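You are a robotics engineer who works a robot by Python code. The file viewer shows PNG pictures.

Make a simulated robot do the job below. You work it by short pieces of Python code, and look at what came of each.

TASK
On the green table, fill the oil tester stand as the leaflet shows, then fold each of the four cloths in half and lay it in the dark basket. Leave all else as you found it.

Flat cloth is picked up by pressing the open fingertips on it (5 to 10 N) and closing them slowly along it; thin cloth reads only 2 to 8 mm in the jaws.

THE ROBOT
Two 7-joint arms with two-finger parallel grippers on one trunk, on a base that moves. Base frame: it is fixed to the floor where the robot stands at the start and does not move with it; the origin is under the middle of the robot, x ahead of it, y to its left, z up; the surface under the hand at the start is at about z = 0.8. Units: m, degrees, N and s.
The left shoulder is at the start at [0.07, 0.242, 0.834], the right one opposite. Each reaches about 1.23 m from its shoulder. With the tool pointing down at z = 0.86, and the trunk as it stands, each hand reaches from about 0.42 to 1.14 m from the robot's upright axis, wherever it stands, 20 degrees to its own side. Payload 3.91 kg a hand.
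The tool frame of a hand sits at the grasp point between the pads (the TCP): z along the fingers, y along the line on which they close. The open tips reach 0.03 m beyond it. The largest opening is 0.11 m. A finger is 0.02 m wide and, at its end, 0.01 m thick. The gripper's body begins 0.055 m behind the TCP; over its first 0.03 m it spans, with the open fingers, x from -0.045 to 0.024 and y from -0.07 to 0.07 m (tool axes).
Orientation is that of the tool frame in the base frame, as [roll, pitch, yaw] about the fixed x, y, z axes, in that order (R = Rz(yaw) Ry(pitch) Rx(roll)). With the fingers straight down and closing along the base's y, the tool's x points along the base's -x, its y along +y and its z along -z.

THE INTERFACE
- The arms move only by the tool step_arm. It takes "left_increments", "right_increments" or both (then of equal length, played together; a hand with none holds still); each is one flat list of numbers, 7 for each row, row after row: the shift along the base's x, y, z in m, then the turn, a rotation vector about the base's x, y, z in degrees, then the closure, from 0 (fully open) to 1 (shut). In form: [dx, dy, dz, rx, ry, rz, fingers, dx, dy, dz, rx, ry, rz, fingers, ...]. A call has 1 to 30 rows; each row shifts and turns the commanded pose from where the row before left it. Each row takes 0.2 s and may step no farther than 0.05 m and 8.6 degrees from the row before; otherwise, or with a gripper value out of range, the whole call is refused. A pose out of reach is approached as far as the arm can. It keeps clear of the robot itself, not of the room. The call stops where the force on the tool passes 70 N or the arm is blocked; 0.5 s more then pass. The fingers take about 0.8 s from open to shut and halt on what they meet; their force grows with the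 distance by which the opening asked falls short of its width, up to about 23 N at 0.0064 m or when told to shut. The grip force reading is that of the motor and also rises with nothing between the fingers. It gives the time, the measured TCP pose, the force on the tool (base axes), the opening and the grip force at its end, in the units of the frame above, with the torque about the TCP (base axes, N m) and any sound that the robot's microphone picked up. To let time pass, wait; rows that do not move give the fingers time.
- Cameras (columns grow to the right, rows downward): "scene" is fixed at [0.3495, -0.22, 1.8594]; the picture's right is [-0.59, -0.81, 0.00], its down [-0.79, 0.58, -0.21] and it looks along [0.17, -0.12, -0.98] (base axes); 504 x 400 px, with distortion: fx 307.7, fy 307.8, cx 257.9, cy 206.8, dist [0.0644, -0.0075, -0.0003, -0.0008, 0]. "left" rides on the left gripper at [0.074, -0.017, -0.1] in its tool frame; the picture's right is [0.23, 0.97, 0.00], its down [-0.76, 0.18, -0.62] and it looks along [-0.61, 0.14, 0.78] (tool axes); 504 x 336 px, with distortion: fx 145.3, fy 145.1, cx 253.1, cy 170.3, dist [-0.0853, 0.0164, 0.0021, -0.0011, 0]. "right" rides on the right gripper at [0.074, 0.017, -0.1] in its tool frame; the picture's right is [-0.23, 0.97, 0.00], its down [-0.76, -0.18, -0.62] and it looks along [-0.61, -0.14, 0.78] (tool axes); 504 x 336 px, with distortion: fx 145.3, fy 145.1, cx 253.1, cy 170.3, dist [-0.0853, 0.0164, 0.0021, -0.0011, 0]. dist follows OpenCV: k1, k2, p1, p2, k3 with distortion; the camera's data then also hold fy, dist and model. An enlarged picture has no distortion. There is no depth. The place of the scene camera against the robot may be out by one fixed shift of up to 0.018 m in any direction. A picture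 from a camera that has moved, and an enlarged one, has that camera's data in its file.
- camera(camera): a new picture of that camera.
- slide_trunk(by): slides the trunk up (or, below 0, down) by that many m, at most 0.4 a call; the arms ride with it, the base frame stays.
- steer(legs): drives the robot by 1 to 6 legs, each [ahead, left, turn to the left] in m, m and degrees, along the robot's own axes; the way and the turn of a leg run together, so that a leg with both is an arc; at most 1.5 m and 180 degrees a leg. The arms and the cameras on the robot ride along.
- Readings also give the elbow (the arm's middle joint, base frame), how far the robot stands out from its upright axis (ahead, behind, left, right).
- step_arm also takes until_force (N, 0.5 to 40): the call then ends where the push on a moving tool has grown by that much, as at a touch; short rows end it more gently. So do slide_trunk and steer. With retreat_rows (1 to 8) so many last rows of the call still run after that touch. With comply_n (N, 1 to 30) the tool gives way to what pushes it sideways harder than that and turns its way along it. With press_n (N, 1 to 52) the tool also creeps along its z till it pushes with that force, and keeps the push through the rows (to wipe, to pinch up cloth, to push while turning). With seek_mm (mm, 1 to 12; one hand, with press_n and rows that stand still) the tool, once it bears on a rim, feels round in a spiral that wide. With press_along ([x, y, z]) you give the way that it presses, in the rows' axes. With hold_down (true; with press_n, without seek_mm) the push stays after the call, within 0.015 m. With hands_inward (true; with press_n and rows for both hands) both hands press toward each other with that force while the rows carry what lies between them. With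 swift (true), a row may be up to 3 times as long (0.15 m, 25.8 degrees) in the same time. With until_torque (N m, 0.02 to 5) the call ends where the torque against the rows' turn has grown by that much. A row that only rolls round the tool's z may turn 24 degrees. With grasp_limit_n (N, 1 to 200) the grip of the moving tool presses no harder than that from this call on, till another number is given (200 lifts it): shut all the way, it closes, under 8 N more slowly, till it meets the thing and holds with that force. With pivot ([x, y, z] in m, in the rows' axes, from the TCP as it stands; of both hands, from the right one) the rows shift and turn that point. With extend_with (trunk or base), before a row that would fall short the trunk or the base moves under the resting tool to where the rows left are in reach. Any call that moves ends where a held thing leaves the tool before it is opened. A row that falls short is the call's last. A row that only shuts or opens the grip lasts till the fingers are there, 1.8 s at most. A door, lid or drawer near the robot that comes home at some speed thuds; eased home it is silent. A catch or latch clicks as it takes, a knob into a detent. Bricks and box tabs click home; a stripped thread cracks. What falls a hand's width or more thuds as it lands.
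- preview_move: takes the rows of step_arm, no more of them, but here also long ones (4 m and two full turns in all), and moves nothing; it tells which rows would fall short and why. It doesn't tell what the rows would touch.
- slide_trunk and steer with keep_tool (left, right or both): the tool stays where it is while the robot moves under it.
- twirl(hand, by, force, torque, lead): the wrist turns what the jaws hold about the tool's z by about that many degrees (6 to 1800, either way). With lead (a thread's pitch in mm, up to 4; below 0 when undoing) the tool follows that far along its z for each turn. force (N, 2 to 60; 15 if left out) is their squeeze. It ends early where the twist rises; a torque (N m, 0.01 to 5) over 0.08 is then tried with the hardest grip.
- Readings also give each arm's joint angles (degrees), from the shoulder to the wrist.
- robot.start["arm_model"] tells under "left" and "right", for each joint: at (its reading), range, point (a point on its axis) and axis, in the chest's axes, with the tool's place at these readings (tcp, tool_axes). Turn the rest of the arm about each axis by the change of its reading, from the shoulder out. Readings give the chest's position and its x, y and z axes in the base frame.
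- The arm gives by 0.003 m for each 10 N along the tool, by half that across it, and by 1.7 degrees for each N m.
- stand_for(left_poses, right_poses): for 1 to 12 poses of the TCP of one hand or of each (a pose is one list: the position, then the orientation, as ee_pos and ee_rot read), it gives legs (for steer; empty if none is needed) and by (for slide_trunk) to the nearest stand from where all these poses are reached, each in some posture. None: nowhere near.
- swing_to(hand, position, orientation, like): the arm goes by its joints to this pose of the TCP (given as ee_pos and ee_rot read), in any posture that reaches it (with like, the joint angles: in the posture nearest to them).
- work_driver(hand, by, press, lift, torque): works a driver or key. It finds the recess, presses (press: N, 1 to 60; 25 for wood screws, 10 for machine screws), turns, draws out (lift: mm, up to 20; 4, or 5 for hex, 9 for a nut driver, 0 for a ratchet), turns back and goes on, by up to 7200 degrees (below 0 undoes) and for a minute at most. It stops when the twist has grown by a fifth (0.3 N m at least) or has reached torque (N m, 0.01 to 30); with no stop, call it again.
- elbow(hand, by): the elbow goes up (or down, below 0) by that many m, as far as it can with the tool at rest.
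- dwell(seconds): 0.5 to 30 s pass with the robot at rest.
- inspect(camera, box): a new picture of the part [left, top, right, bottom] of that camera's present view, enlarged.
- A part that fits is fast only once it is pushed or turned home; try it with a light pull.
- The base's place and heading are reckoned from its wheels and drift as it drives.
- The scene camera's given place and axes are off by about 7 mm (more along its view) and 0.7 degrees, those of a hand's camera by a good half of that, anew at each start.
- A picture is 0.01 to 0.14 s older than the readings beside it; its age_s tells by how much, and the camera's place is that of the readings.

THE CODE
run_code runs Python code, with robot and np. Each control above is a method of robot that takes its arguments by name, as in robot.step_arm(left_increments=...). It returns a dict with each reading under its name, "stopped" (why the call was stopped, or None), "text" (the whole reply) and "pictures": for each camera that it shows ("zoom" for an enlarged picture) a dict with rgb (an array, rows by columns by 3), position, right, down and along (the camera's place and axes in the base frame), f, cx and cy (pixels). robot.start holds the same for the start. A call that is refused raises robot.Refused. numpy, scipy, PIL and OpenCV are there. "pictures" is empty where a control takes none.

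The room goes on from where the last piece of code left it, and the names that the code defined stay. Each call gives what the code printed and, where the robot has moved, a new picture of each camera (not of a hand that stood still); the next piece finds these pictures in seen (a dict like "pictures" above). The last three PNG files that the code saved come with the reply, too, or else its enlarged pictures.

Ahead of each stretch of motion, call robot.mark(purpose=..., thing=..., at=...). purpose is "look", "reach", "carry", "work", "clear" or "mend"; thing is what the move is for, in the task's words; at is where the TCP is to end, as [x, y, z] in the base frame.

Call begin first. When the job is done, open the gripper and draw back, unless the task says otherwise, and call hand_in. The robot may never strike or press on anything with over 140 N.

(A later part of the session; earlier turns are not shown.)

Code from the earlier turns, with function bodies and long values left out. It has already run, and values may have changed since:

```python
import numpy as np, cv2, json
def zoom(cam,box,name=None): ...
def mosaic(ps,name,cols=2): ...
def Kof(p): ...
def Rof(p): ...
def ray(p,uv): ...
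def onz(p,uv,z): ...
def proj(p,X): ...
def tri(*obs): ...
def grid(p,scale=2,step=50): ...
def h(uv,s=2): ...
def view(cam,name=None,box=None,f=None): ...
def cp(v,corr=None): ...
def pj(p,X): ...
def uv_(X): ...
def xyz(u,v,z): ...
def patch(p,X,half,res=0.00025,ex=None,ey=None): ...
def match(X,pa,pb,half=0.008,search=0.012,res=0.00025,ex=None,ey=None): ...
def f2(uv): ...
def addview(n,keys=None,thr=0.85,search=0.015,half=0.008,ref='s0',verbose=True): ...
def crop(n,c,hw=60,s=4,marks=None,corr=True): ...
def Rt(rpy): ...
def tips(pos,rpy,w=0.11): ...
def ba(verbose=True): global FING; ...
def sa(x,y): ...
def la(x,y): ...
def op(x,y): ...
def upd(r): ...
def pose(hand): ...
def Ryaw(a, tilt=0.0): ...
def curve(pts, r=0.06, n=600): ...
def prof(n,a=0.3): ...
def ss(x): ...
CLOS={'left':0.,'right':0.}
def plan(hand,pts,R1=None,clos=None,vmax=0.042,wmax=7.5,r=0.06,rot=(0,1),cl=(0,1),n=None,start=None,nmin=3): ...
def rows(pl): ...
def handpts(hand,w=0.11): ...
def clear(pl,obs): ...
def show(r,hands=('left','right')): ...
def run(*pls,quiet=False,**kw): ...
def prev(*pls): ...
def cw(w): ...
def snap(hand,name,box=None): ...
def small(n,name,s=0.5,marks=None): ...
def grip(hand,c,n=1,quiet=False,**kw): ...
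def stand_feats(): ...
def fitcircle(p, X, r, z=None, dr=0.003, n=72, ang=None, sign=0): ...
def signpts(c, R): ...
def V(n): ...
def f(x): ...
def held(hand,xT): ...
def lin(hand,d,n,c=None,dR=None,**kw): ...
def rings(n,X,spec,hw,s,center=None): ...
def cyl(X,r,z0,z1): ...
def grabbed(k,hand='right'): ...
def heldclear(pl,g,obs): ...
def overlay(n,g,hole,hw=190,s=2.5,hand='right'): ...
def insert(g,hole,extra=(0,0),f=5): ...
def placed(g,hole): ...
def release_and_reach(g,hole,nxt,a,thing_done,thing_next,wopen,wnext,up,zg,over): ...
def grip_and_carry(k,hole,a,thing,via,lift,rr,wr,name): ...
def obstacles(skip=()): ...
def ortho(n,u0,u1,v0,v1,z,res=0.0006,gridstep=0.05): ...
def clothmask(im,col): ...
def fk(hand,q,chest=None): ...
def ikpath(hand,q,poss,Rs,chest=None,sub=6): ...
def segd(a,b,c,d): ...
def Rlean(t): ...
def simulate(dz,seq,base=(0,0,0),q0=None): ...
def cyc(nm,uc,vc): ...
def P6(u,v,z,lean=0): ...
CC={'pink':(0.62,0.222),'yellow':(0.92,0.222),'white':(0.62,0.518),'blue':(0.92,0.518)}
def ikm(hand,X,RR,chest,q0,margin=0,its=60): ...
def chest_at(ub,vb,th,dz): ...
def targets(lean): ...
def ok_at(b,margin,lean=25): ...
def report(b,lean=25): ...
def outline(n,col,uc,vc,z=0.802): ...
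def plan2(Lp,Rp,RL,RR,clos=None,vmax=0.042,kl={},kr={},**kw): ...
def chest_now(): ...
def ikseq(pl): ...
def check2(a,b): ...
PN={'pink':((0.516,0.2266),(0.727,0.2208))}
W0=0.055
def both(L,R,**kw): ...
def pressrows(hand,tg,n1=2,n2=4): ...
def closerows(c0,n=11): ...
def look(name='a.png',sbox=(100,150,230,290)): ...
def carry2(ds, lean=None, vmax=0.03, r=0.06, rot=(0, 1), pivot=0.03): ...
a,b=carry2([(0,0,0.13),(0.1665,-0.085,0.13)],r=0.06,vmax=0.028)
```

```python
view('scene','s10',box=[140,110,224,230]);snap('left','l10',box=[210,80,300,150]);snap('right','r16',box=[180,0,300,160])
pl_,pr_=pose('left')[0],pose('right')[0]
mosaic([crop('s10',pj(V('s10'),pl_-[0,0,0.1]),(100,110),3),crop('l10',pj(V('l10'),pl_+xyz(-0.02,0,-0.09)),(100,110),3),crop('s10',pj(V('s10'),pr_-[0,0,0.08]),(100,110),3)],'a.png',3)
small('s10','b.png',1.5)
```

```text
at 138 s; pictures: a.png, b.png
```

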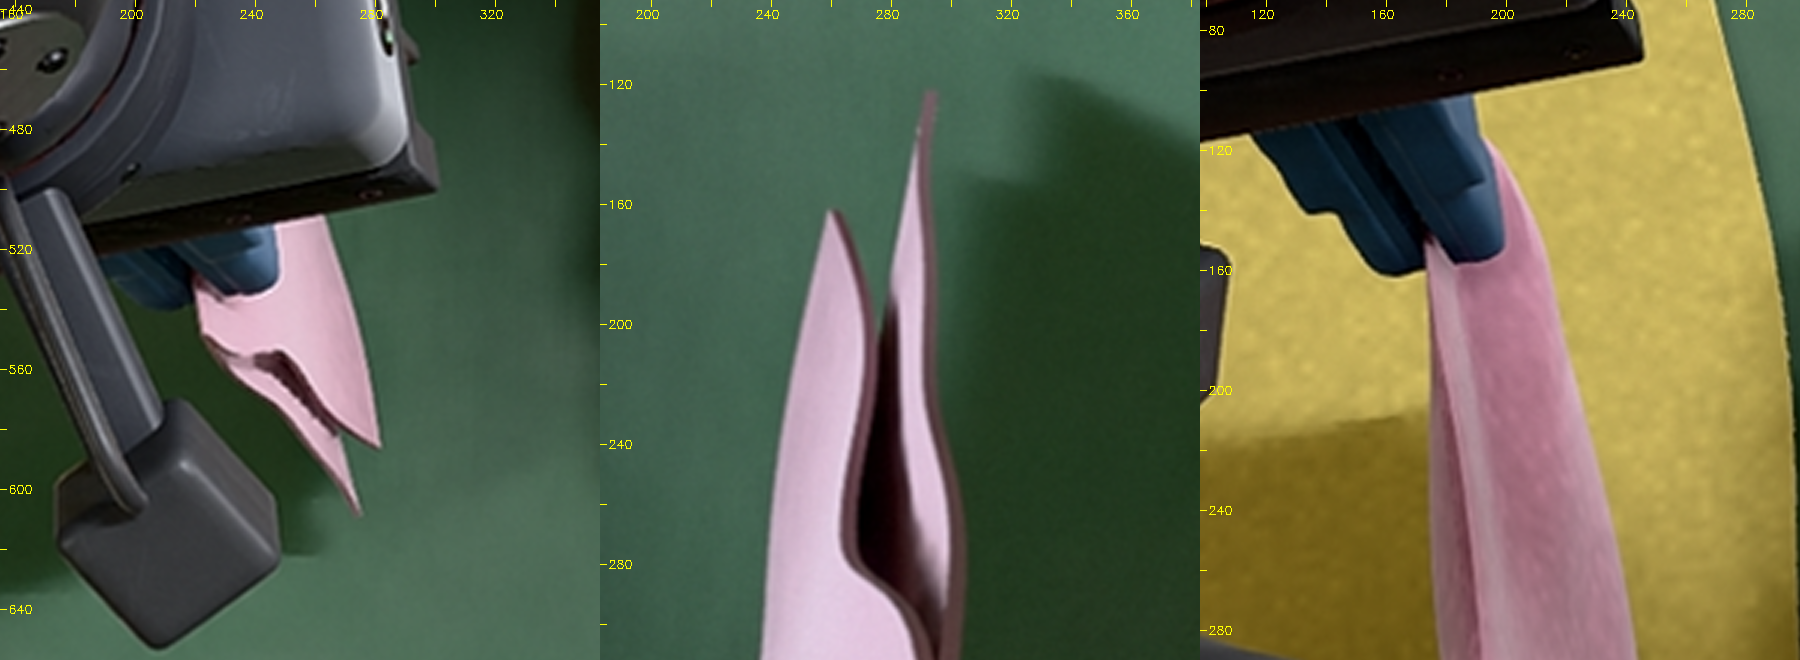

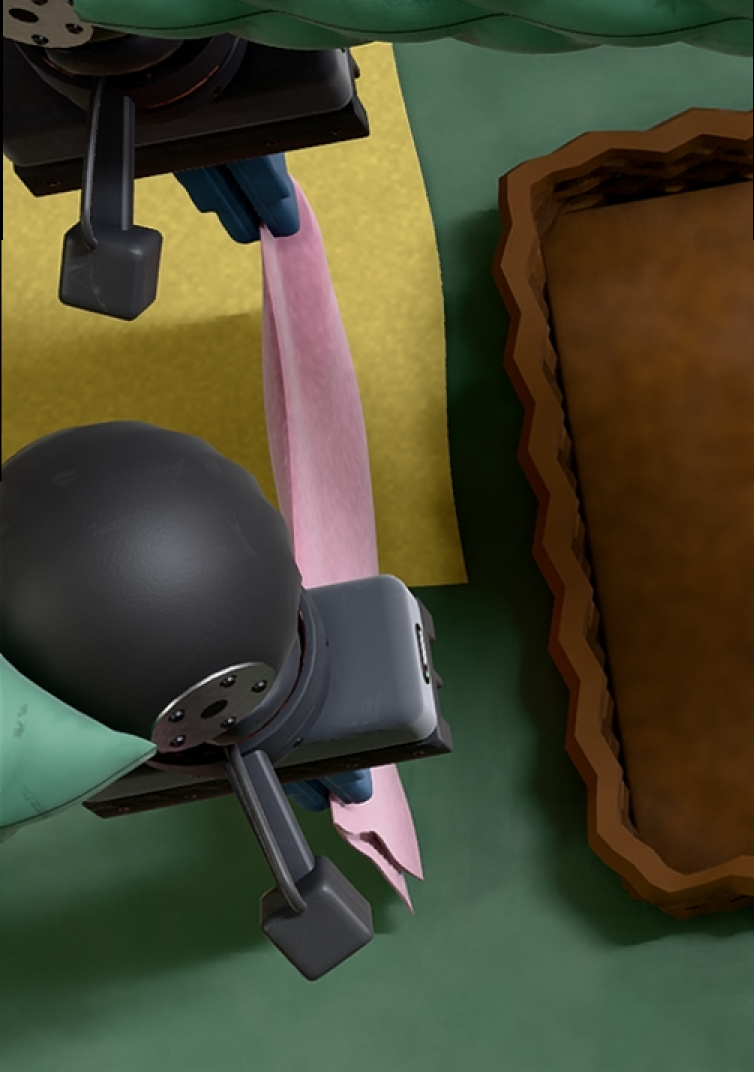

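```python
for s_,l_ in(((282,586),(260,162)),((275,609),(293,122))):
    X,e=tri((V('s10'),s_),(V('l10'),l_));print(uv_(X),e)
print(uv_(pl_),uv_(pr_))
def tipplan(way,lean,vmax=0.02,r=0.05,rot=(0.25,1.0),du=0.0):
    # way points (v, z) of the middle between both hands' fingertips; the hands lean about their tips
    tips_={h_:pose(h_)[0]+pose(h_)[1]@[0,0,0.03] for h_ in('left','right')};mid=(tips_['left']+tips_['right'])/2;m=uv_(mid)
    out=[];n=None
    for k in range(2):
        out=[plan(h_,[tips_[h_]+xyz(du,v-m[1],z-m[2]) for v,z in way],Rlean(lean),vmax=vmax,r=r,rot=rot,n=n,start=(tips_[h_],pose(h_)[1])) for h_ in('left','right')]
        n=max(len(o['pos']) for o in out)-1
    for o in out: o['pos']=o['pos']-np.array([R@[0,0,0.03] for R in o['R']])
    return out
a,b=tipplan([(0.04,0.922),(-0.045,0.86),(-0.070,0.826)],20,vmax=0.018)
rp=check2(a,b);print(uv_(a['pos']+np.array([R@[0,0,0.03] for R in a['R']])))
```

```text
[0.6679 0.1372 0.8189] [0.0, 0.0]
[0.6567 0.1444 0.8129] [0.0001, 0.0001]
[0.6829 0.1412 0.9591] [0.8939 0.1357 0.9592]
rows 18 hand gap [0.05 0.05 0.05 0.05 0.05 0.05 0.05 0.05 0.05 0.05 0.05 0.05 0.05 0.05 0.05 0.05 0.05 0.05 0.05] 
arm gap [0.06 0.06 0.06 0.06 0.06 0.06 0.06 0.06 0.06 0.06 0.06 0.06 0.06 0.06 0.06 0.06 0.05 0.05 0.05]
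end q [ 120.  -20. -109.   92.  -64.   82. -104.] [ 123.   76. -125.  112.  108.  -68.   55.] err 0.0003 min elbow z 1.08
room 0.03 0.029
every row is in reach
[[ 0.6829  0.1413  0.9291]
 [ 0.6829  0.1397  0.929 ]
 [ 0.6829  0.1338  0.9286]
 [ 0.6829  0.1233  0.9278]
 [ 0.6829  0.1088  0.9267]
 [ 0.6829  0.0917  0.9255]
 [ 0.6829  0.0739  0.9232]
 [ 0.6829  0.0565  0.9192]
 [ 0.6829  0.0395  0.9133]
 [ 0.6829  0.0232  0.9056]
 [ 0.6829  0.0079  0.8963]
 [ 0.6829 -0.0067  0.8858]
 [ 0.6829 -0.0208  0.8746]
 [ 0.6829 -0.0342  0.8628]
 [ 0.6829 -0.0464  0.8507]
 [ 0.6829 -0.0561  0.84  ]
 [ 0.6829 -0.0627  0.8318]
 [ 0.6829 -0.0663  0.8272]
 [ 0.6829 -0.0672  0.8259]]
at 141 s; pictures: scene
```

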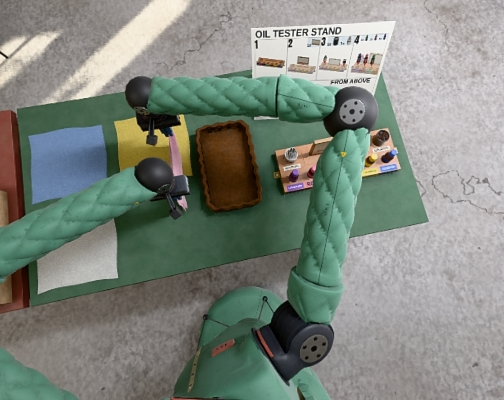

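```python
a,b=tipplan([(0.10,0.982),(0.042,0.982),(0.037,0.923),(-0.072,0.822)],15,vmax=0.017,r=[0.03,0.025,0.02],rot=(0.5,1.0))
rp=check2(a,b);print(uv_(a['pos']+np.array([R@[0,0,0.03] for R in a['R']]))[:,1:].round(3).tolist())
if 'every row is in reach' in rp['text']:
    robot.mark(purpose='carry',thing='folded pink cloth into the dark basket',at=b['pos'][-1].tolist())
    r=run(a,b)
    look(sbox=(170,110,290,225))
```

```text
rows 25 hand gap [0.05 0.05 0.05 0.05 0.05 0.05 0.05 0.05 0.05 0.05 0.05 0.05 0.05 0.05 0.05 0.05 0.05 0.05 0.05 0.05 0.05 0.05 0.05 0.05 0.05 0.05] 
arm gap [0.06 0.06 0.06 0.06 0.06 0.06 0.06 0.06 0.06 0.06 0.06 0.06 0.06 0.06 0.06 0.06 0.06 0.06 0.06 0.06 0.06 0.06 0.06 0.06 0.06 0.06]
end q [ 119.  -18. -109.   93.  -64.   78. -103.] [ 124.   74. -126.  112.  105.  -71.   57.] err 0.0003 min elbow z 1.09
room 0.03 0.029
every row is in reach
[[0.141, 0.929], [0.141, 0.93], [0.139, 0.933], [0.134, 0.938], [0.129, 0.947], [0.121, 0.957], [0.111, 0.968], [0.098, 0.977], [0.081, 0.982], [0.065, 0.982], [0.05, 0.975], [0.043, 0.96], [0.041, 0.943], [0.037, 0.926], [0.028, 0.912], [0.016, 0.901], [0.004, 0.889], [-0.009, 0.878], [-0.021, 0.866], [-0.033, 0.855], [-0.044, 0.845], [-0.054, 0.836], [-0.061, 0.83], [-0.066, 0.825], [-0.069, 0.823], [-0.069, 0.822]]
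t 149.4 stopped None
left uvz [ 0.6826 -0.0764  0.8511] rot [165.1, 0.1, 155.6] F [0.2, -0.1, -0.5] T [-0.07, -0.13, -0.04] w 0.0024 gf 23.1 q [119.1, -17.6, -108.6, 93.8, -65.3, 77.6, -103.2] elb [0.5256 0.3086 1.249 ]
right uvz [ 0.894  -0.0828  0.851 ] rot [165.1, -0.2, 155.7] F [-0.8, 1.0, 0.5] T [-0.03, 0.04, 0.03] w 0.0024 gf 22.7 q [119.0, 74.3, -120.6, 111.4, 103.7, -72.3, 57.5] elb [ 0.5968 -0.537   1.083 ]
at 149 s; pictures: scene, right, left, a.png
```

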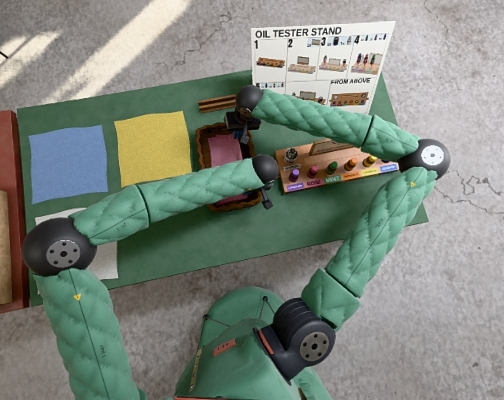

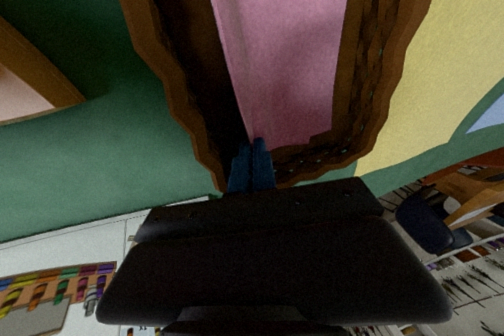

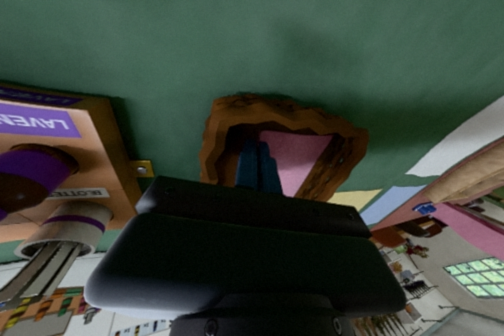

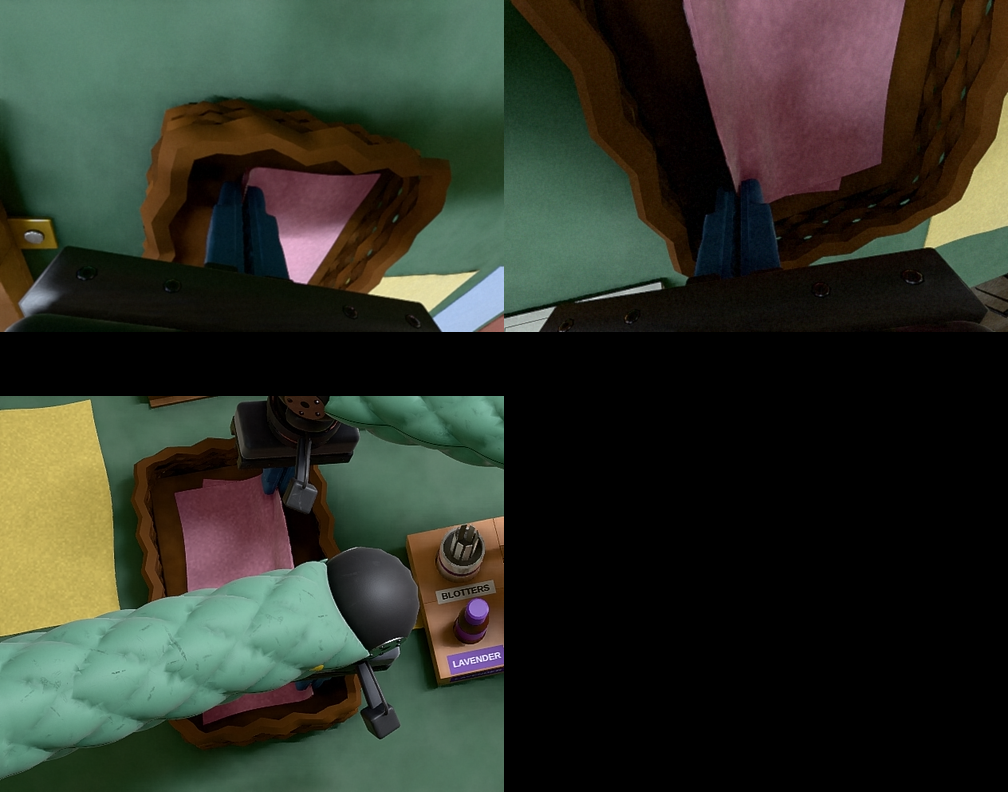

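```python
view('scene','s11',box=[185,110,275,220]);snap('right','r17',box=[190,0,370,180]);snap('left','l11',box=[220,100,360,200])
def bright(im,g=0.7): return (255*(im/255.)**g).astype(np.uint8)
mosaic([bright(ortho(n,0.62,0.96,-0.14,0.08,0.81,0.0004,0.02)) for n in('s11','r17','l11')],'a.png',3)
```

```text
at 149 s; pictures: a.png
```

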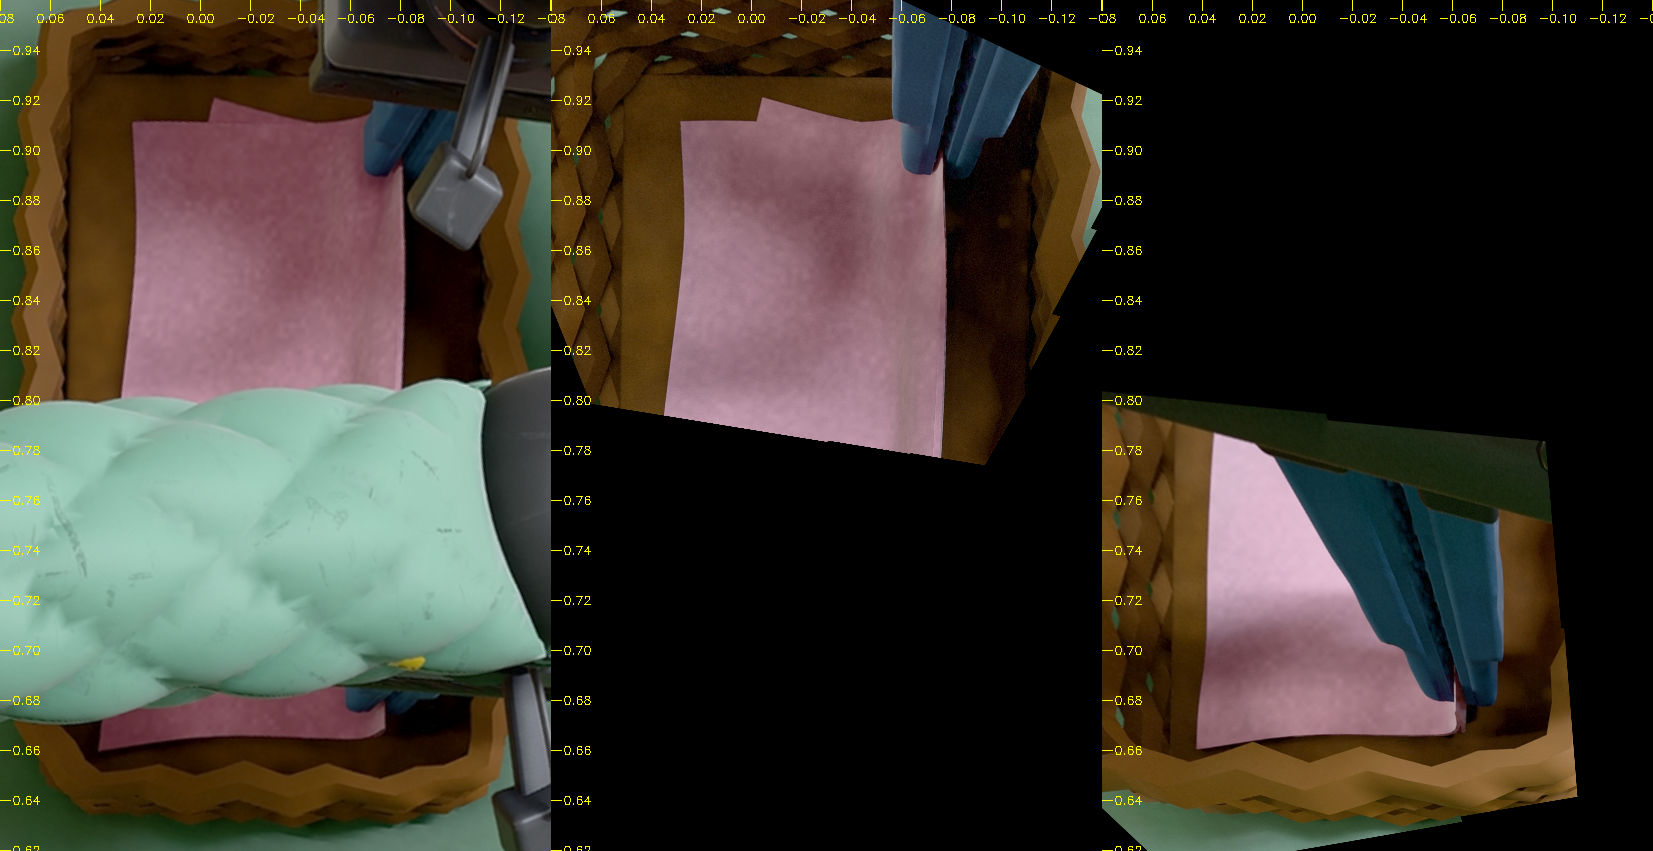

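```python
mosaic([bright(crop('r17',pj(V('r17'),xyz(0.895,-0.03,0.812)),(260,170),2.6),0.6)],'a.png',1)
mosaic([bright(crop('l11',pj(V('l11'),xyz(0.675,-0.03,0.812)),(260,130),2.6),0.6)],'b.png',1)
mosaic([bright(crop('s11',pj(V('s11'),xyz(0.885,-0.03,0.812)),(130,100),4),0.7),bright(crop('s11',pj(V('s11'),xyz(0.675,-0.03,0.812)),(130,60),4),0.7)],'c.png',1)
```

```text
at 149 s; pictures: a.png, b.png, c.png
```

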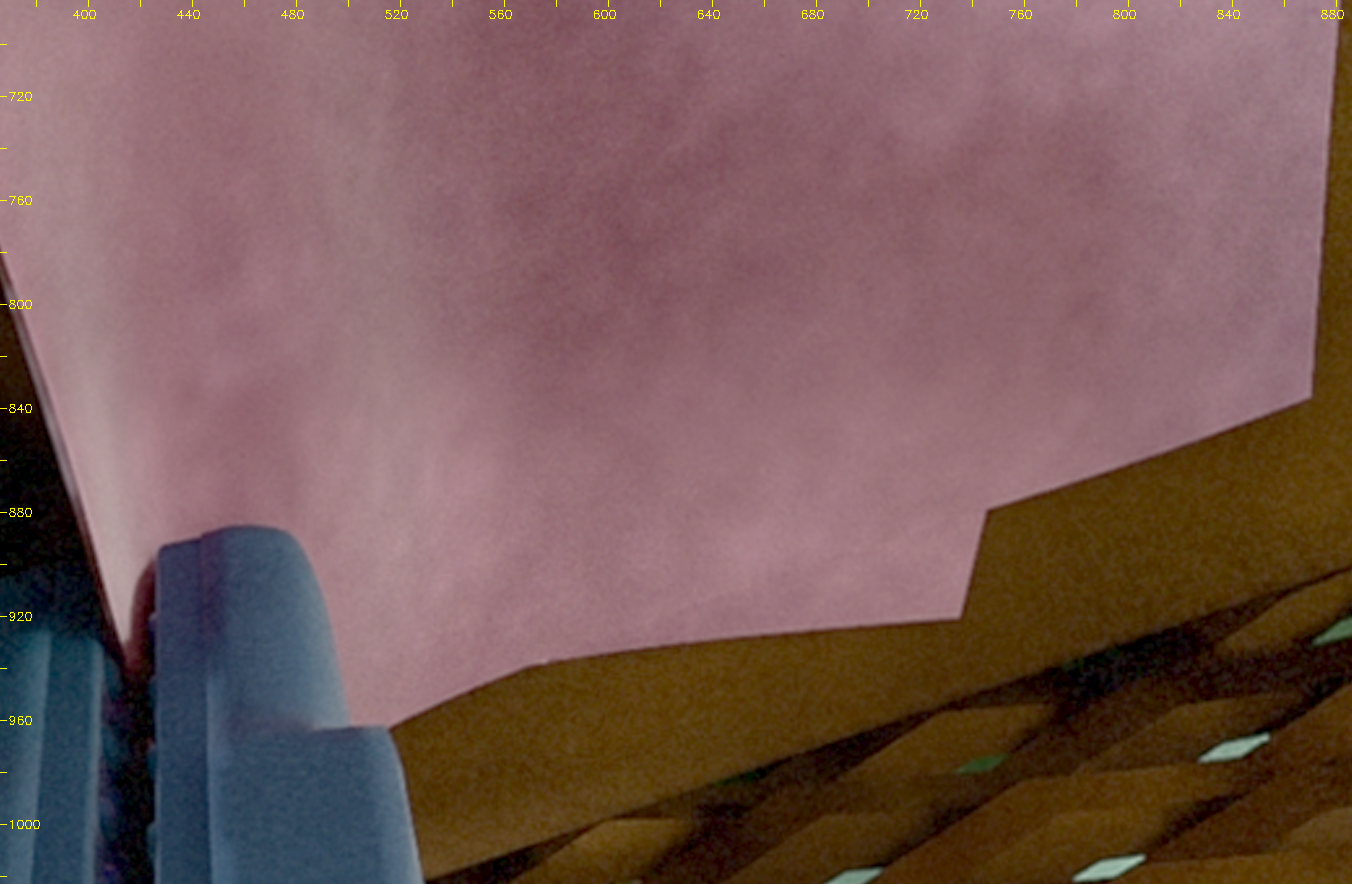

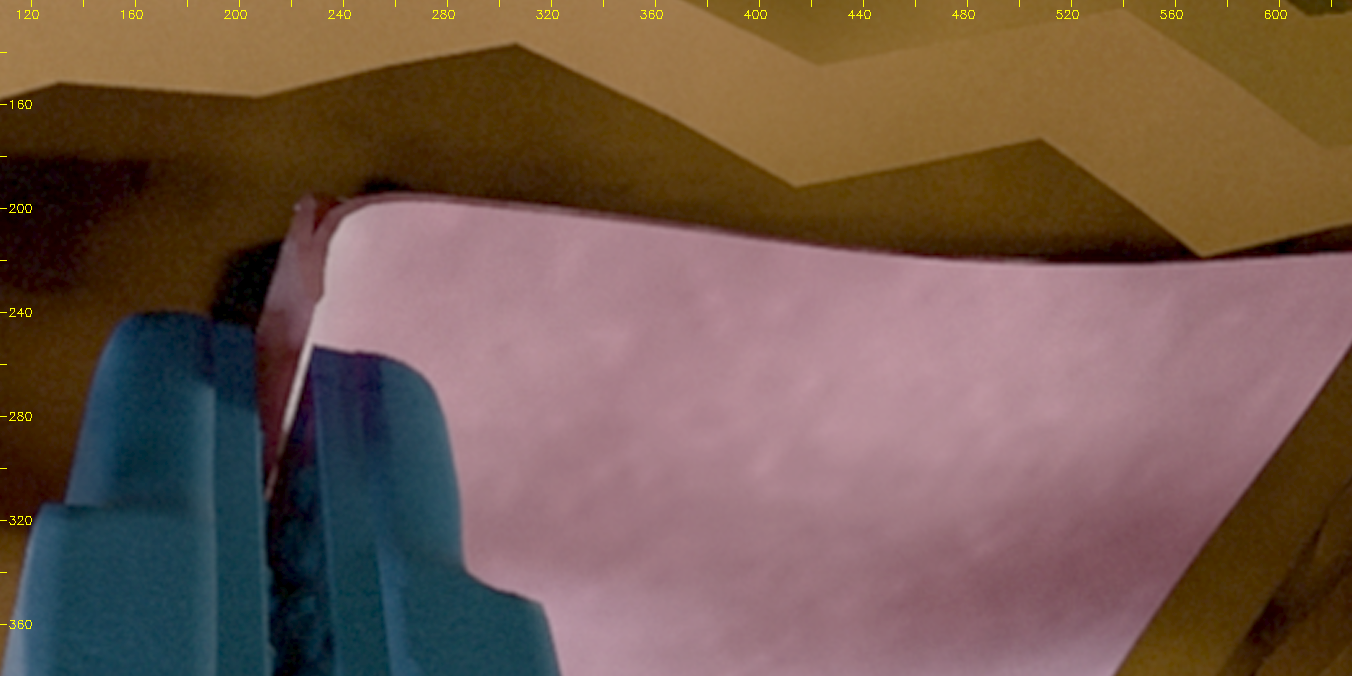

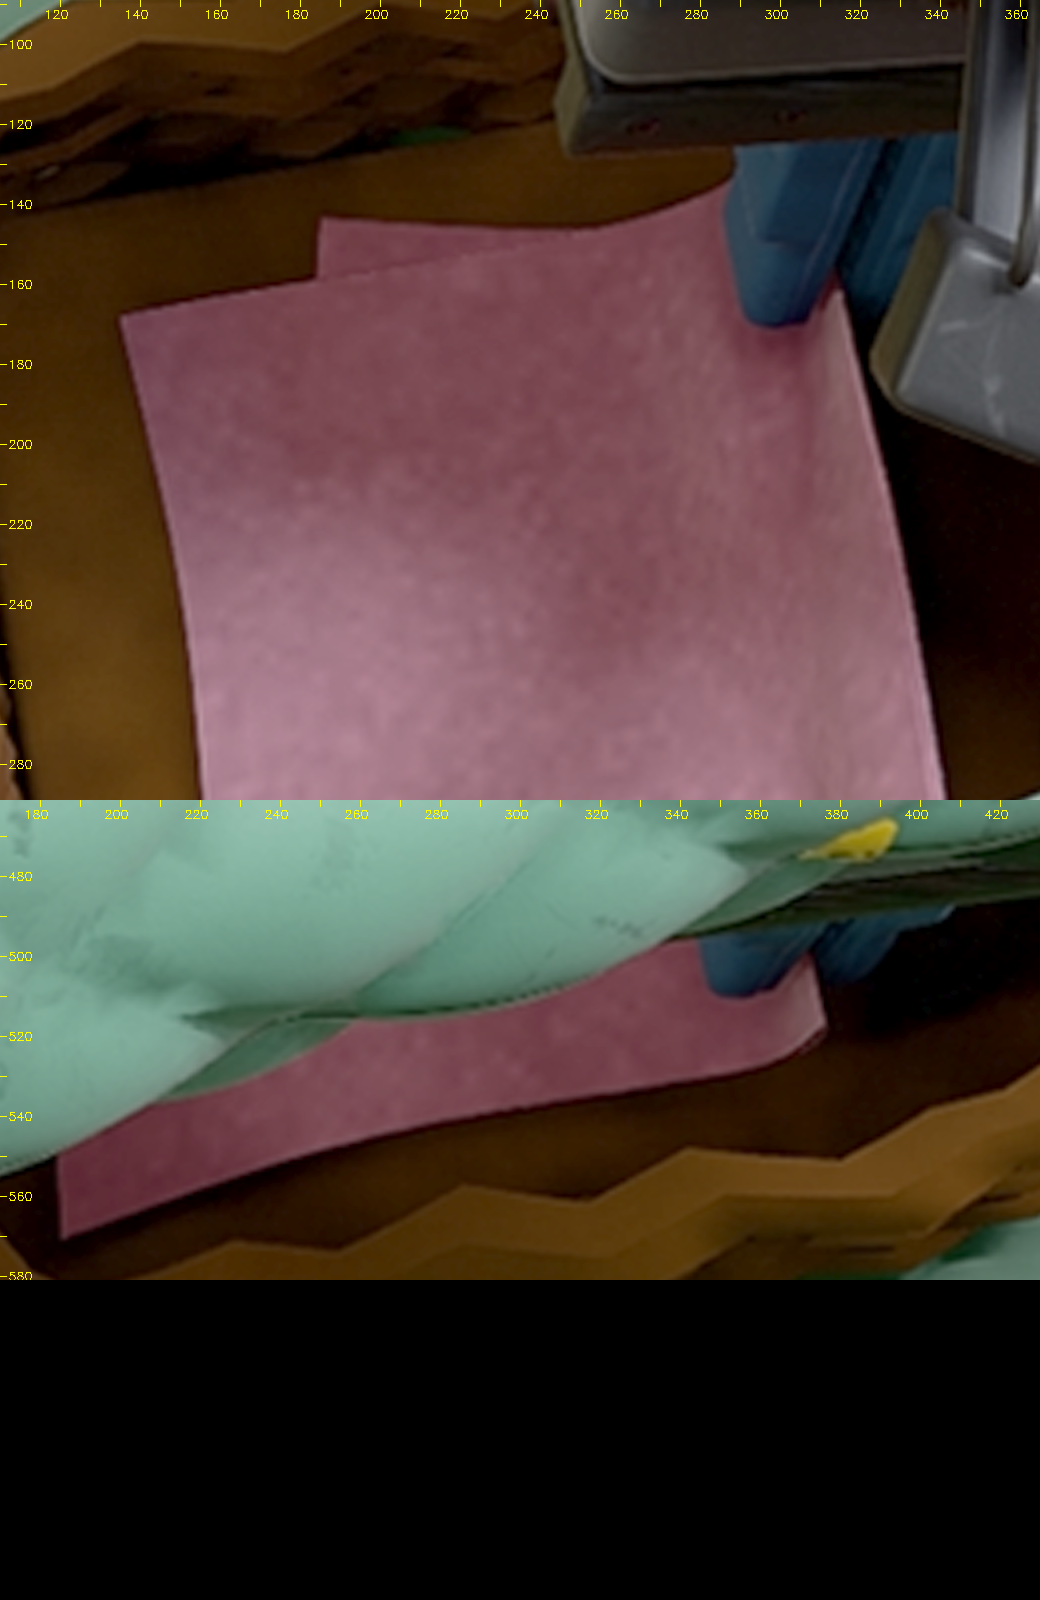

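```python
a,b=tipplan([(-0.078,0.90),(-0.097,0.942)],0,vmax=0.022,r=0.03,rot=(0,0.7))
rp=check2(a,b)
robot.mark(purpose='mend',thing='pink cloth: lay it again so that its edges meet',at=b['pos'][-1].tolist())
r=run(a,b)
view('scene','s12',box=[205,100,290,220]);snap('right','r18',box=[200,0,300,170]);snap('left','l12',box=[210,80,300,150])
pl_,pr_=pose('left')[0],pose('right')[0]
mosaic([bright(x) for x in(crop('s12',pj(V('s12'),pl_-[0,0,0.1]),(100,110),2.5),crop('l12',pj(V('l12'),pl_+xyz(-0.02,0,-0.09)),(100,110),2.5),crop('r18',pj(V('r18'),pr_+xyz(0,0,-0.12)),(200,220),1.25))],'a.png',3)
```

```text
rows 8 hand gap [0.06 0.06 0.06 0.06 0.06 0.05 0.05 0.05 0.05] 
arm gap [0.06 0.06 0.06 0.06 0.06 0.06 0.06 0.06 0.06]
end q [ 120.  -10.  -98.   94.  -60.   76. -106.] [ 128.   70. -119.  109.  104.  -93.   61.] err 0.0003 min elbow z 1.07
room 0.031 0.029
every row is in reach
t 151.6 stopped None
left uvz [ 0.6828 -0.0945  0.9718] rot [-179.9, -0.4, 155.9] F [1.0, -0.5, -0.4] T [0.0, -0.06, 0.0] w 0.0024 gf 23.0 q [120.5, -10.5, -98.3, 93.9, -60.3, 75.3, -105.7] elb [0.5073 0.3684 1.276 ]
right uvz [ 0.8947 -0.1005  0.9713] rot [179.9, 0.1, 155.8] F [-1.3, 0.4, -0.3] T [0.06, 0.0, 0.0] w 0.0024 gf 22.5 q [129.2, 69.6, -120.1, 108.9, 103.9, -92.3, 60.4] elb [ 0.6063 -0.5141  1.138 ]
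at 152 s; pictures: scene, right, left, a.png
```

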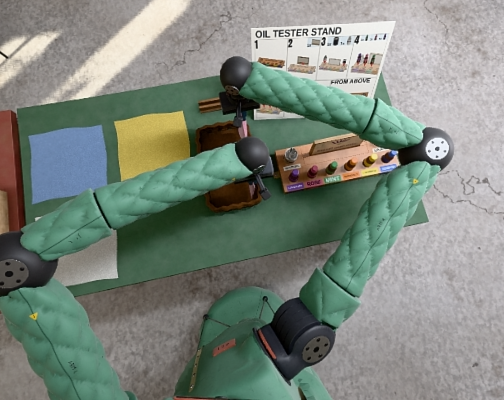

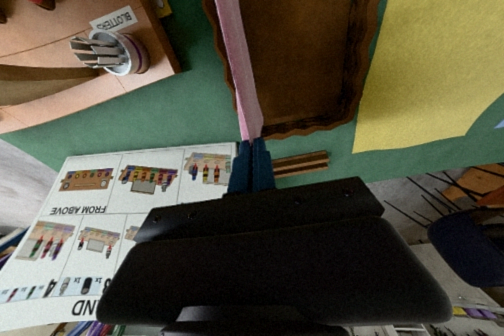

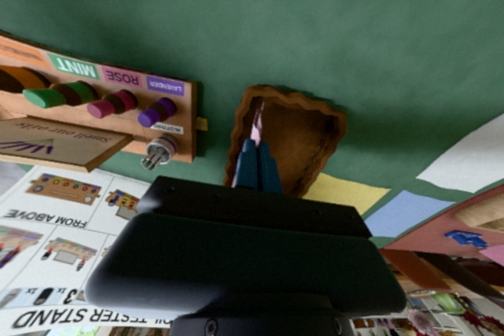

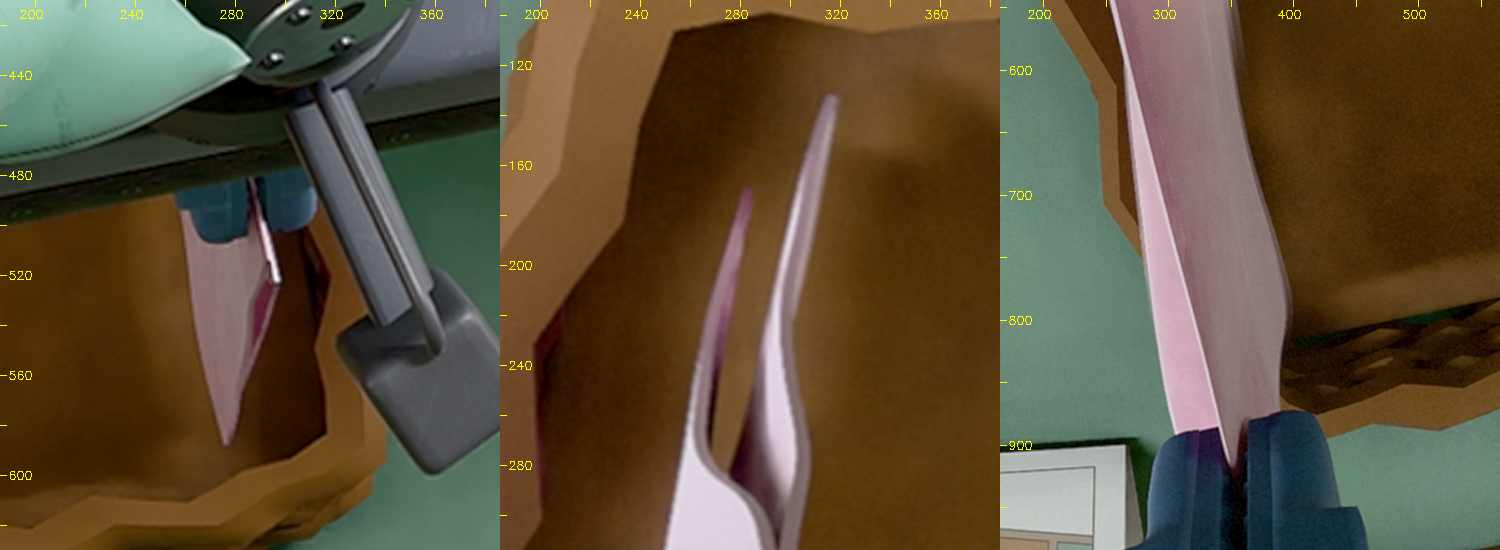

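```python
X,e=tri((V('s12'),(277,588)),(V('l12'),(317,132)));print(uv_(X),e)
o,d=ray(V('l12'),(283,169));print(uv_(o+d*(0.832-o[2])/d[2]))
mosaic([bright(zoom('left',[220,85,295,150])),bright(zoom('right',[200,0,310,150])),bright(zoom('scene',[215,105,275,150]))],'a.png',3)
```

```text
[ 0.6581 -0.0835  0.8186] [0.0001, 0.0001]
[ 0.6672 -0.0921  0.832 ]
Traceback (most recent call last):
  File "code71", line 4, in <module>
    mosaic([bright(zoom('left',[220,85,295,150])),bright(zoom('right',[200,0,310,150])),bright(zoom('scene',[215,105,275,150]))],'a.png',3)
            ~~~~~~^^^^^^^^^^^^^^^^^^^^^^^^^^^^^^^
  File "code68", line 3, in bright
    def bright(im,g=0.7): return (255*(im/255.)**g).astype(np.uint8)
                                       ~~^~~~~
TypeError: unsupported operand type(s) for /: 'dict' and 'float'
at 155 s; pictures: 893_zoom.png
```

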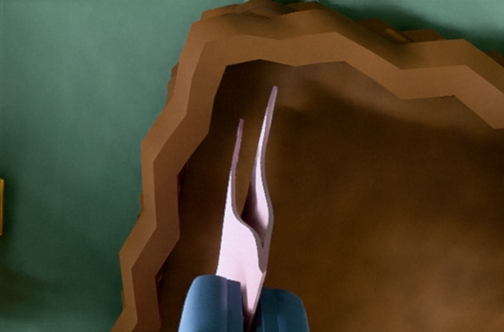

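```python
def bright(im,g=0.7):
    im=im['rgb'] if isinstance(im,dict) else im
    return (255*(im/255.)**g).astype(np.uint8)
a,b=tipplan([(-0.099,0.927),(-0.069,0.914),(0.016,0.825)],-12,vmax=0.014,r=[0.008,0.02],rot=(0.35,1.0))
rp=check2(a,b);print(uv_(a['pos']+np.array([R@[0,0,0.03] for R in a['R']]))[:,1:].round(3).tolist())
robot.mark(purpose='mend',thing='folded pink cloth into the dark basket',at=b['pos'][-1].tolist())
r=run(a,b)
def laidview(tag):
    view('scene','s'+tag,box=[185,110,275,220]);snap('right','r'+tag,box=[120,0,380,180]);snap('left','l'+tag,box=[140,90,370,200])
    mosaic([bright(ortho(n+tag,0.62,0.96,-0.14,0.08,0.81+0.004*NIN,0.0004,0.02)) for n in 'srl'],'a.png',3)
NIN=0
laidview('20')
```

```text
rows 16 hand gap [0.05 0.05 0.05 0.05 0.05 0.05 0.05 0.05 0.05 0.06 0.06 0.06 0.06 0.06 0.06 0.06 0.06] 
arm gap [0.06 0.06 0.06 0.06 0.06 0.06 0.06 0.06 0.06 0.06 0.06 0.06 0.07 0.07 0.07 0.07 0.07]
end q [ 111.    4. -105.  107.  -70.   60. -108.] [ 119.   53. -125.  107.  100.  -87.   72.] err 0.0003 min elbow z 1.13
room 0.026 0.027
every row is in reach
[[-0.095, 0.942], [-0.095, 0.94], [-0.095, 0.935], [-0.093, 0.927], [-0.082, 0.921], [-0.07, 0.914], [-0.059, 0.906], [-0.049, 0.896], [-0.039, 0.886], [-0.029, 0.876], [-0.02, 0.866], [-0.01, 0.856], [-0.0, 0.846], [0.008, 0.837], [0.014, 0.83], [0.018, 0.826], [0.019, 0.825]]
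t 162.0 stopped None
left uvz [0.6831 0.0253 0.8544] rot [-168.3, 0.2, 155.9] F [0.8, -0.2, -0.1] T [0.04, 0.03, 0.0] w 0.0024 gf 23.2 q [111.0, 3.3, -105.6, 107.0, -70.2, 59.6, -107.5] elb [0.5036 0.5104 1.2   ]
right uvz [0.8944 0.0197 0.8542] rot [-168.0, -0.1, 155.7] F [-0.7, -0.8, 0.0] T [0.2, -0.03, -0.02] w 0.0024 gf 23.3 q [119.2, 53.6, -124.4, 107.3, 99.2, -86.9, 71.8] elb [ 0.6926 -0.3895  1.165 ]
at 162 s; pictures: scene, right, left, a.png
```

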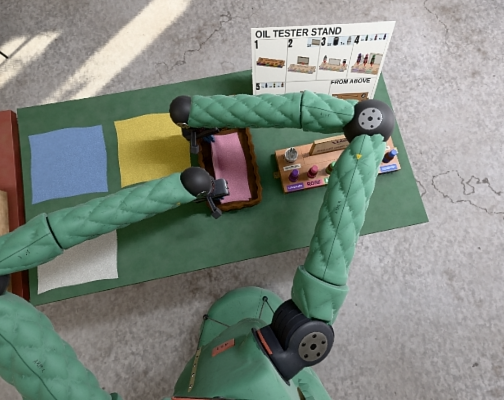

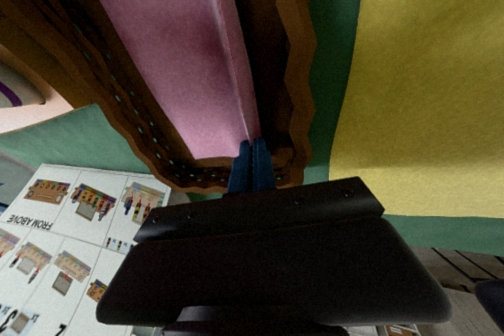

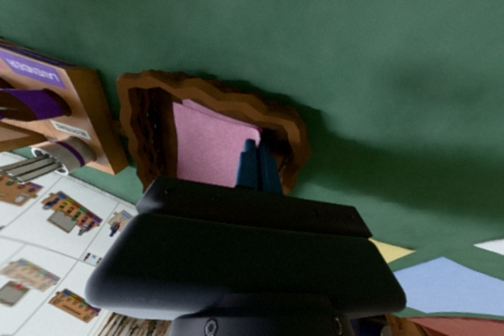

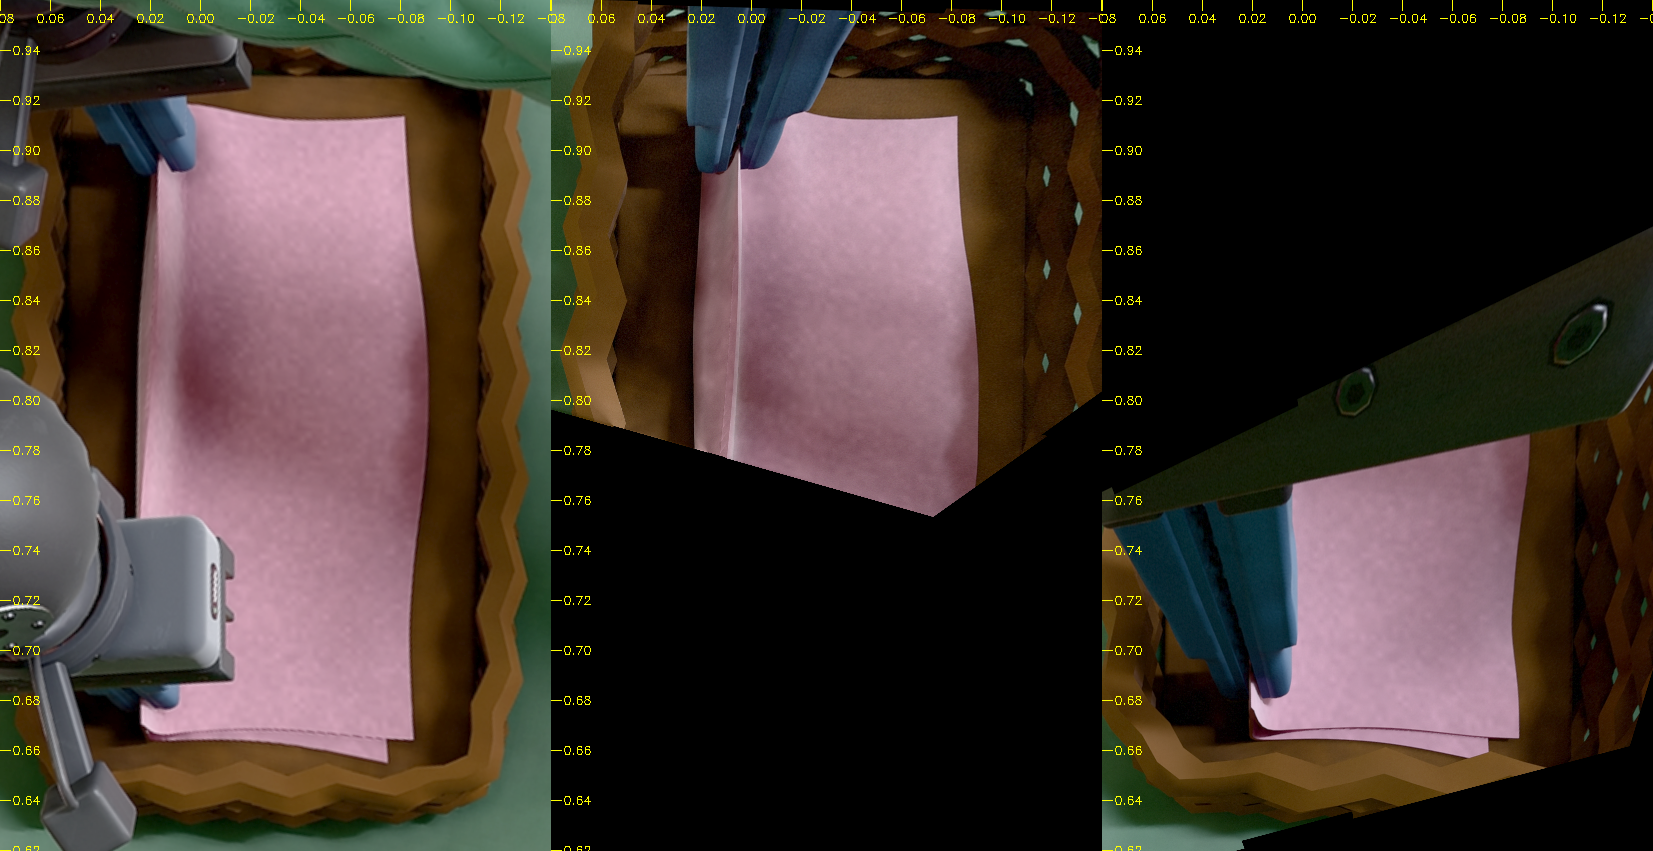

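```python
def release2(thing,w=0.018):
    robot.mark(purpose='clear',thing=thing,at=(pose('right')[0]+[0,0,0.08]).tolist())
    return both([[0,0,0,0,0,0,cw(w)]],[[0,0,0,0,0,0,cw(w)]])
def goto_cloth(col,bias,zup=0.935):
    (un,vn),(uf,vf)=PN[col];L=[];
    for h_,(u,v) in(('left',(un,vn+bias)),('right',(uf,vf+bias))):
        p,R=pose(h_);z=R[:,2];up=p-z*(zup-p[2])/abs(z[2]);up[:2]=p[:2]+0.4*(up[:2]-p[:2])
        L.append([up,xyz(u,v,0.90),xyz(u,v,0.838)])
    return plan2(L[0],L[1],Ryaw(0),Ryaw(0),cw(W0),r=[0.035,0.045],rot=(0.25,0.8),cl=(0.3,0.75),vmax=0.038)
PN['yellow']=((0.7952+0.02,0.2275),(1.0484-0.022,0.2215))
PN['white']=((0.4948+0.02,0.5210),(0.7480-0.022,0.5152))
PN['blue']=((0.7944+0.02,0.5216),(1.0472-0.022,0.5162))
print({k:outline('s0',k,*CC[k]) for k in['pink']},outline('s6','yellow',*CC['yellow']))
r=release2('pink cloth in the basket')
a,b=goto_cloth('yellow',0.007)
rp=check2(a,b);print(uv_(a['pos']).round(3).tolist())
look(sbox=(170,110,290,225))
```

```text
pink centre 0.6197 0.2218 area 0.0619 far 0.7488 near 0.4960 mid at far 0.2210 near 0.2266
yellow centre 0.9248 0.2064 area 0.0526 far 1.0472 near 0.7952 mid at far 0.2220 near 0.2030
{'pink': {'far': np.float64(0.7488), 'near': np.float64(0.496), 'vf': np.float64(0.22100000000000003), 'vn': np.float64(0.22660000000000002), 'cu': np.float64(0.6196559289764496), 'cv': np.float64(0.22182509933363684)}} {'far': np.float64(1.0472000000000001), 'near': np.float64(0.7952), 'vf': np.float64(0.222), 'vn': np.float64(0.20299999999999999), 'cu': np.float64(0.9248191034786973), 'cv': np.float64(0.20637422934761115)}
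t 162.5 stopped None
left uvz [0.6825 0.0257 0.8549] rot [-167.9, 0.1, 155.9] F [0.3, 0.2, 0.0] T [-0.01, 0.05, 0.0] w 0.0185 gf 0.0 q [110.9, 3.5, -105.4, 107.1, -70.1, 59.4, -107.6] elb [0.5027 0.5123 1.198 ]
right uvz [0.8948 0.0196 0.8543] rot [-168.1, -0.2, 155.7] F [-0.1, -0.9, -0.1] T [0.13, -0.01, -0.01] w 0.0185 gf 0.0 q [119.1, 53.6, -124.3, 107.2, 99.3, -86.9, 71.7] elb [ 0.6926 -0.3895  1.164 ]
["left joints allow a turn about the tool's z of: [60.0, -210.0]", "right joints allow a turn about the tool's z of: [100.0, -240.0]"]
rows 13 hand gap [0.06 0.06 0.06 0.06 0.06 0.06 0.06 0.06 0.06 0.06 0.05 0.05 0.05 0.05] 
arm gap [0.07 0.07 0.07 0.07 0.07 0.07 0.07 0.07 0.06 0.06 0.06 0.06 0.06 0.06]
end q [ 109.   12. -112.   93.  -71.   72. -129.] [ 107.   33. -116.   77.  108.  -77.   63.] err 0.0003 min elbow z 1.13
room 0.016 0.018
every row is in reach
[[0.682, 0.026, 0.855], [0.682, 0.026, 0.86], [0.682, 0.028, 0.877], [0.683, 0.03, 0.906], [0.694, 0.05, 0.93], [0.714, 0.081, 0.927], [0.734, 0.111, 0.921], [0.754, 0.141, 0.916], [0.774, 0.172, 0.911], [0.794, 0.202, 0.905], [0.81, 0.227, 0.888], [0.815, 0.234, 0.86], [0.815, 0.235, 0.843], [0.815, 0.235, 0.838]]
at 163 s; pictures: scene, right, left, a.png
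```

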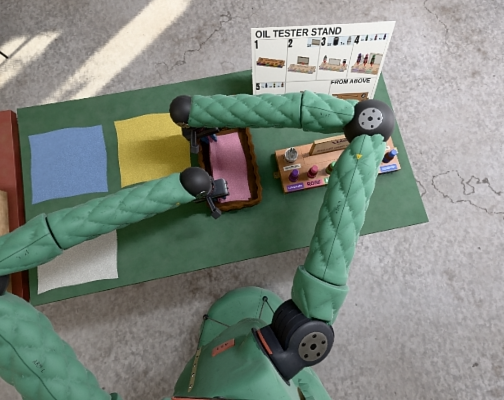

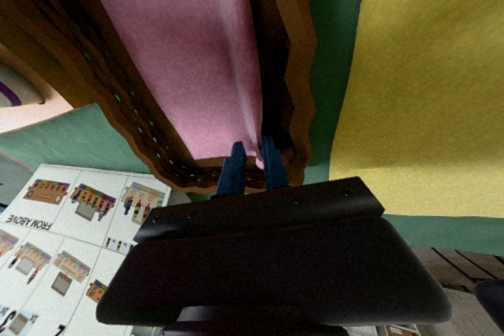

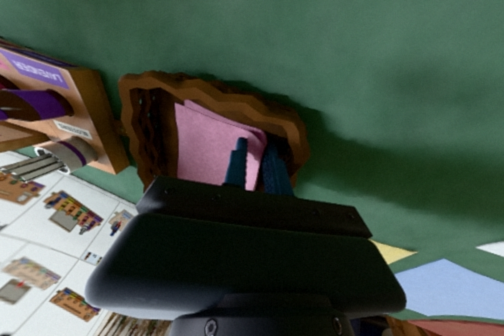

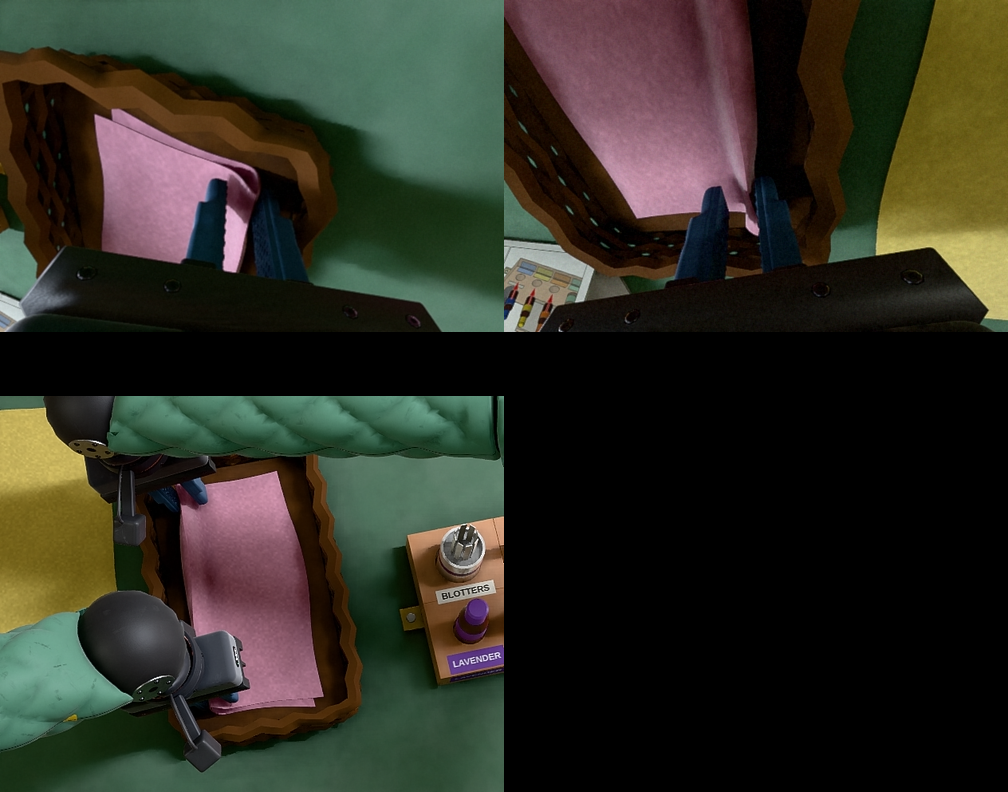

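```python
robot.mark(purpose='reach',thing='yellow cloth',at=b['pos'][-1].tolist())
r=run(a,b)
view('scene','s21',box=[185,110,275,220]);snap('right','r21',box=[0,0,380,200]);snap('left','l21',box=[0,0,380,200])
mosaic([bright(ortho(n+'21',0.62,0.96,-0.14,0.08,0.81,0.0004,0.02)) for n in 's'],'a.png',1)
small('l21','b.png',0.6)
```

```text
t 166.2 stopped None
left uvz [0.816  0.2346 0.8376] rot [179.9, 0.1, 155.6] F [-0.4, 0.0, 0.3] T [0.0, -0.05, 0.0] w 0.0554 gf 0.2 q [109.2, 11.3, -111.6, 92.9, -71.9, 72.0, -129.0] elb [0.4741 0.5805 1.178 ]
right uvz [1.0261 0.2292 0.839 ] rot [-179.5, 0.1, 155.5] F [-0.5, -0.4, -0.2] T [0.05, -0.07, 0.02] w 0.0554 gf 0.1 q [107.6, 32.9, -116.9, 77.3, 107.7, -77.1, 63.5] elb [ 0.7608 -0.193   1.14  ]
at 166 s; pictures: scene, right, left, a.png, b.png
```

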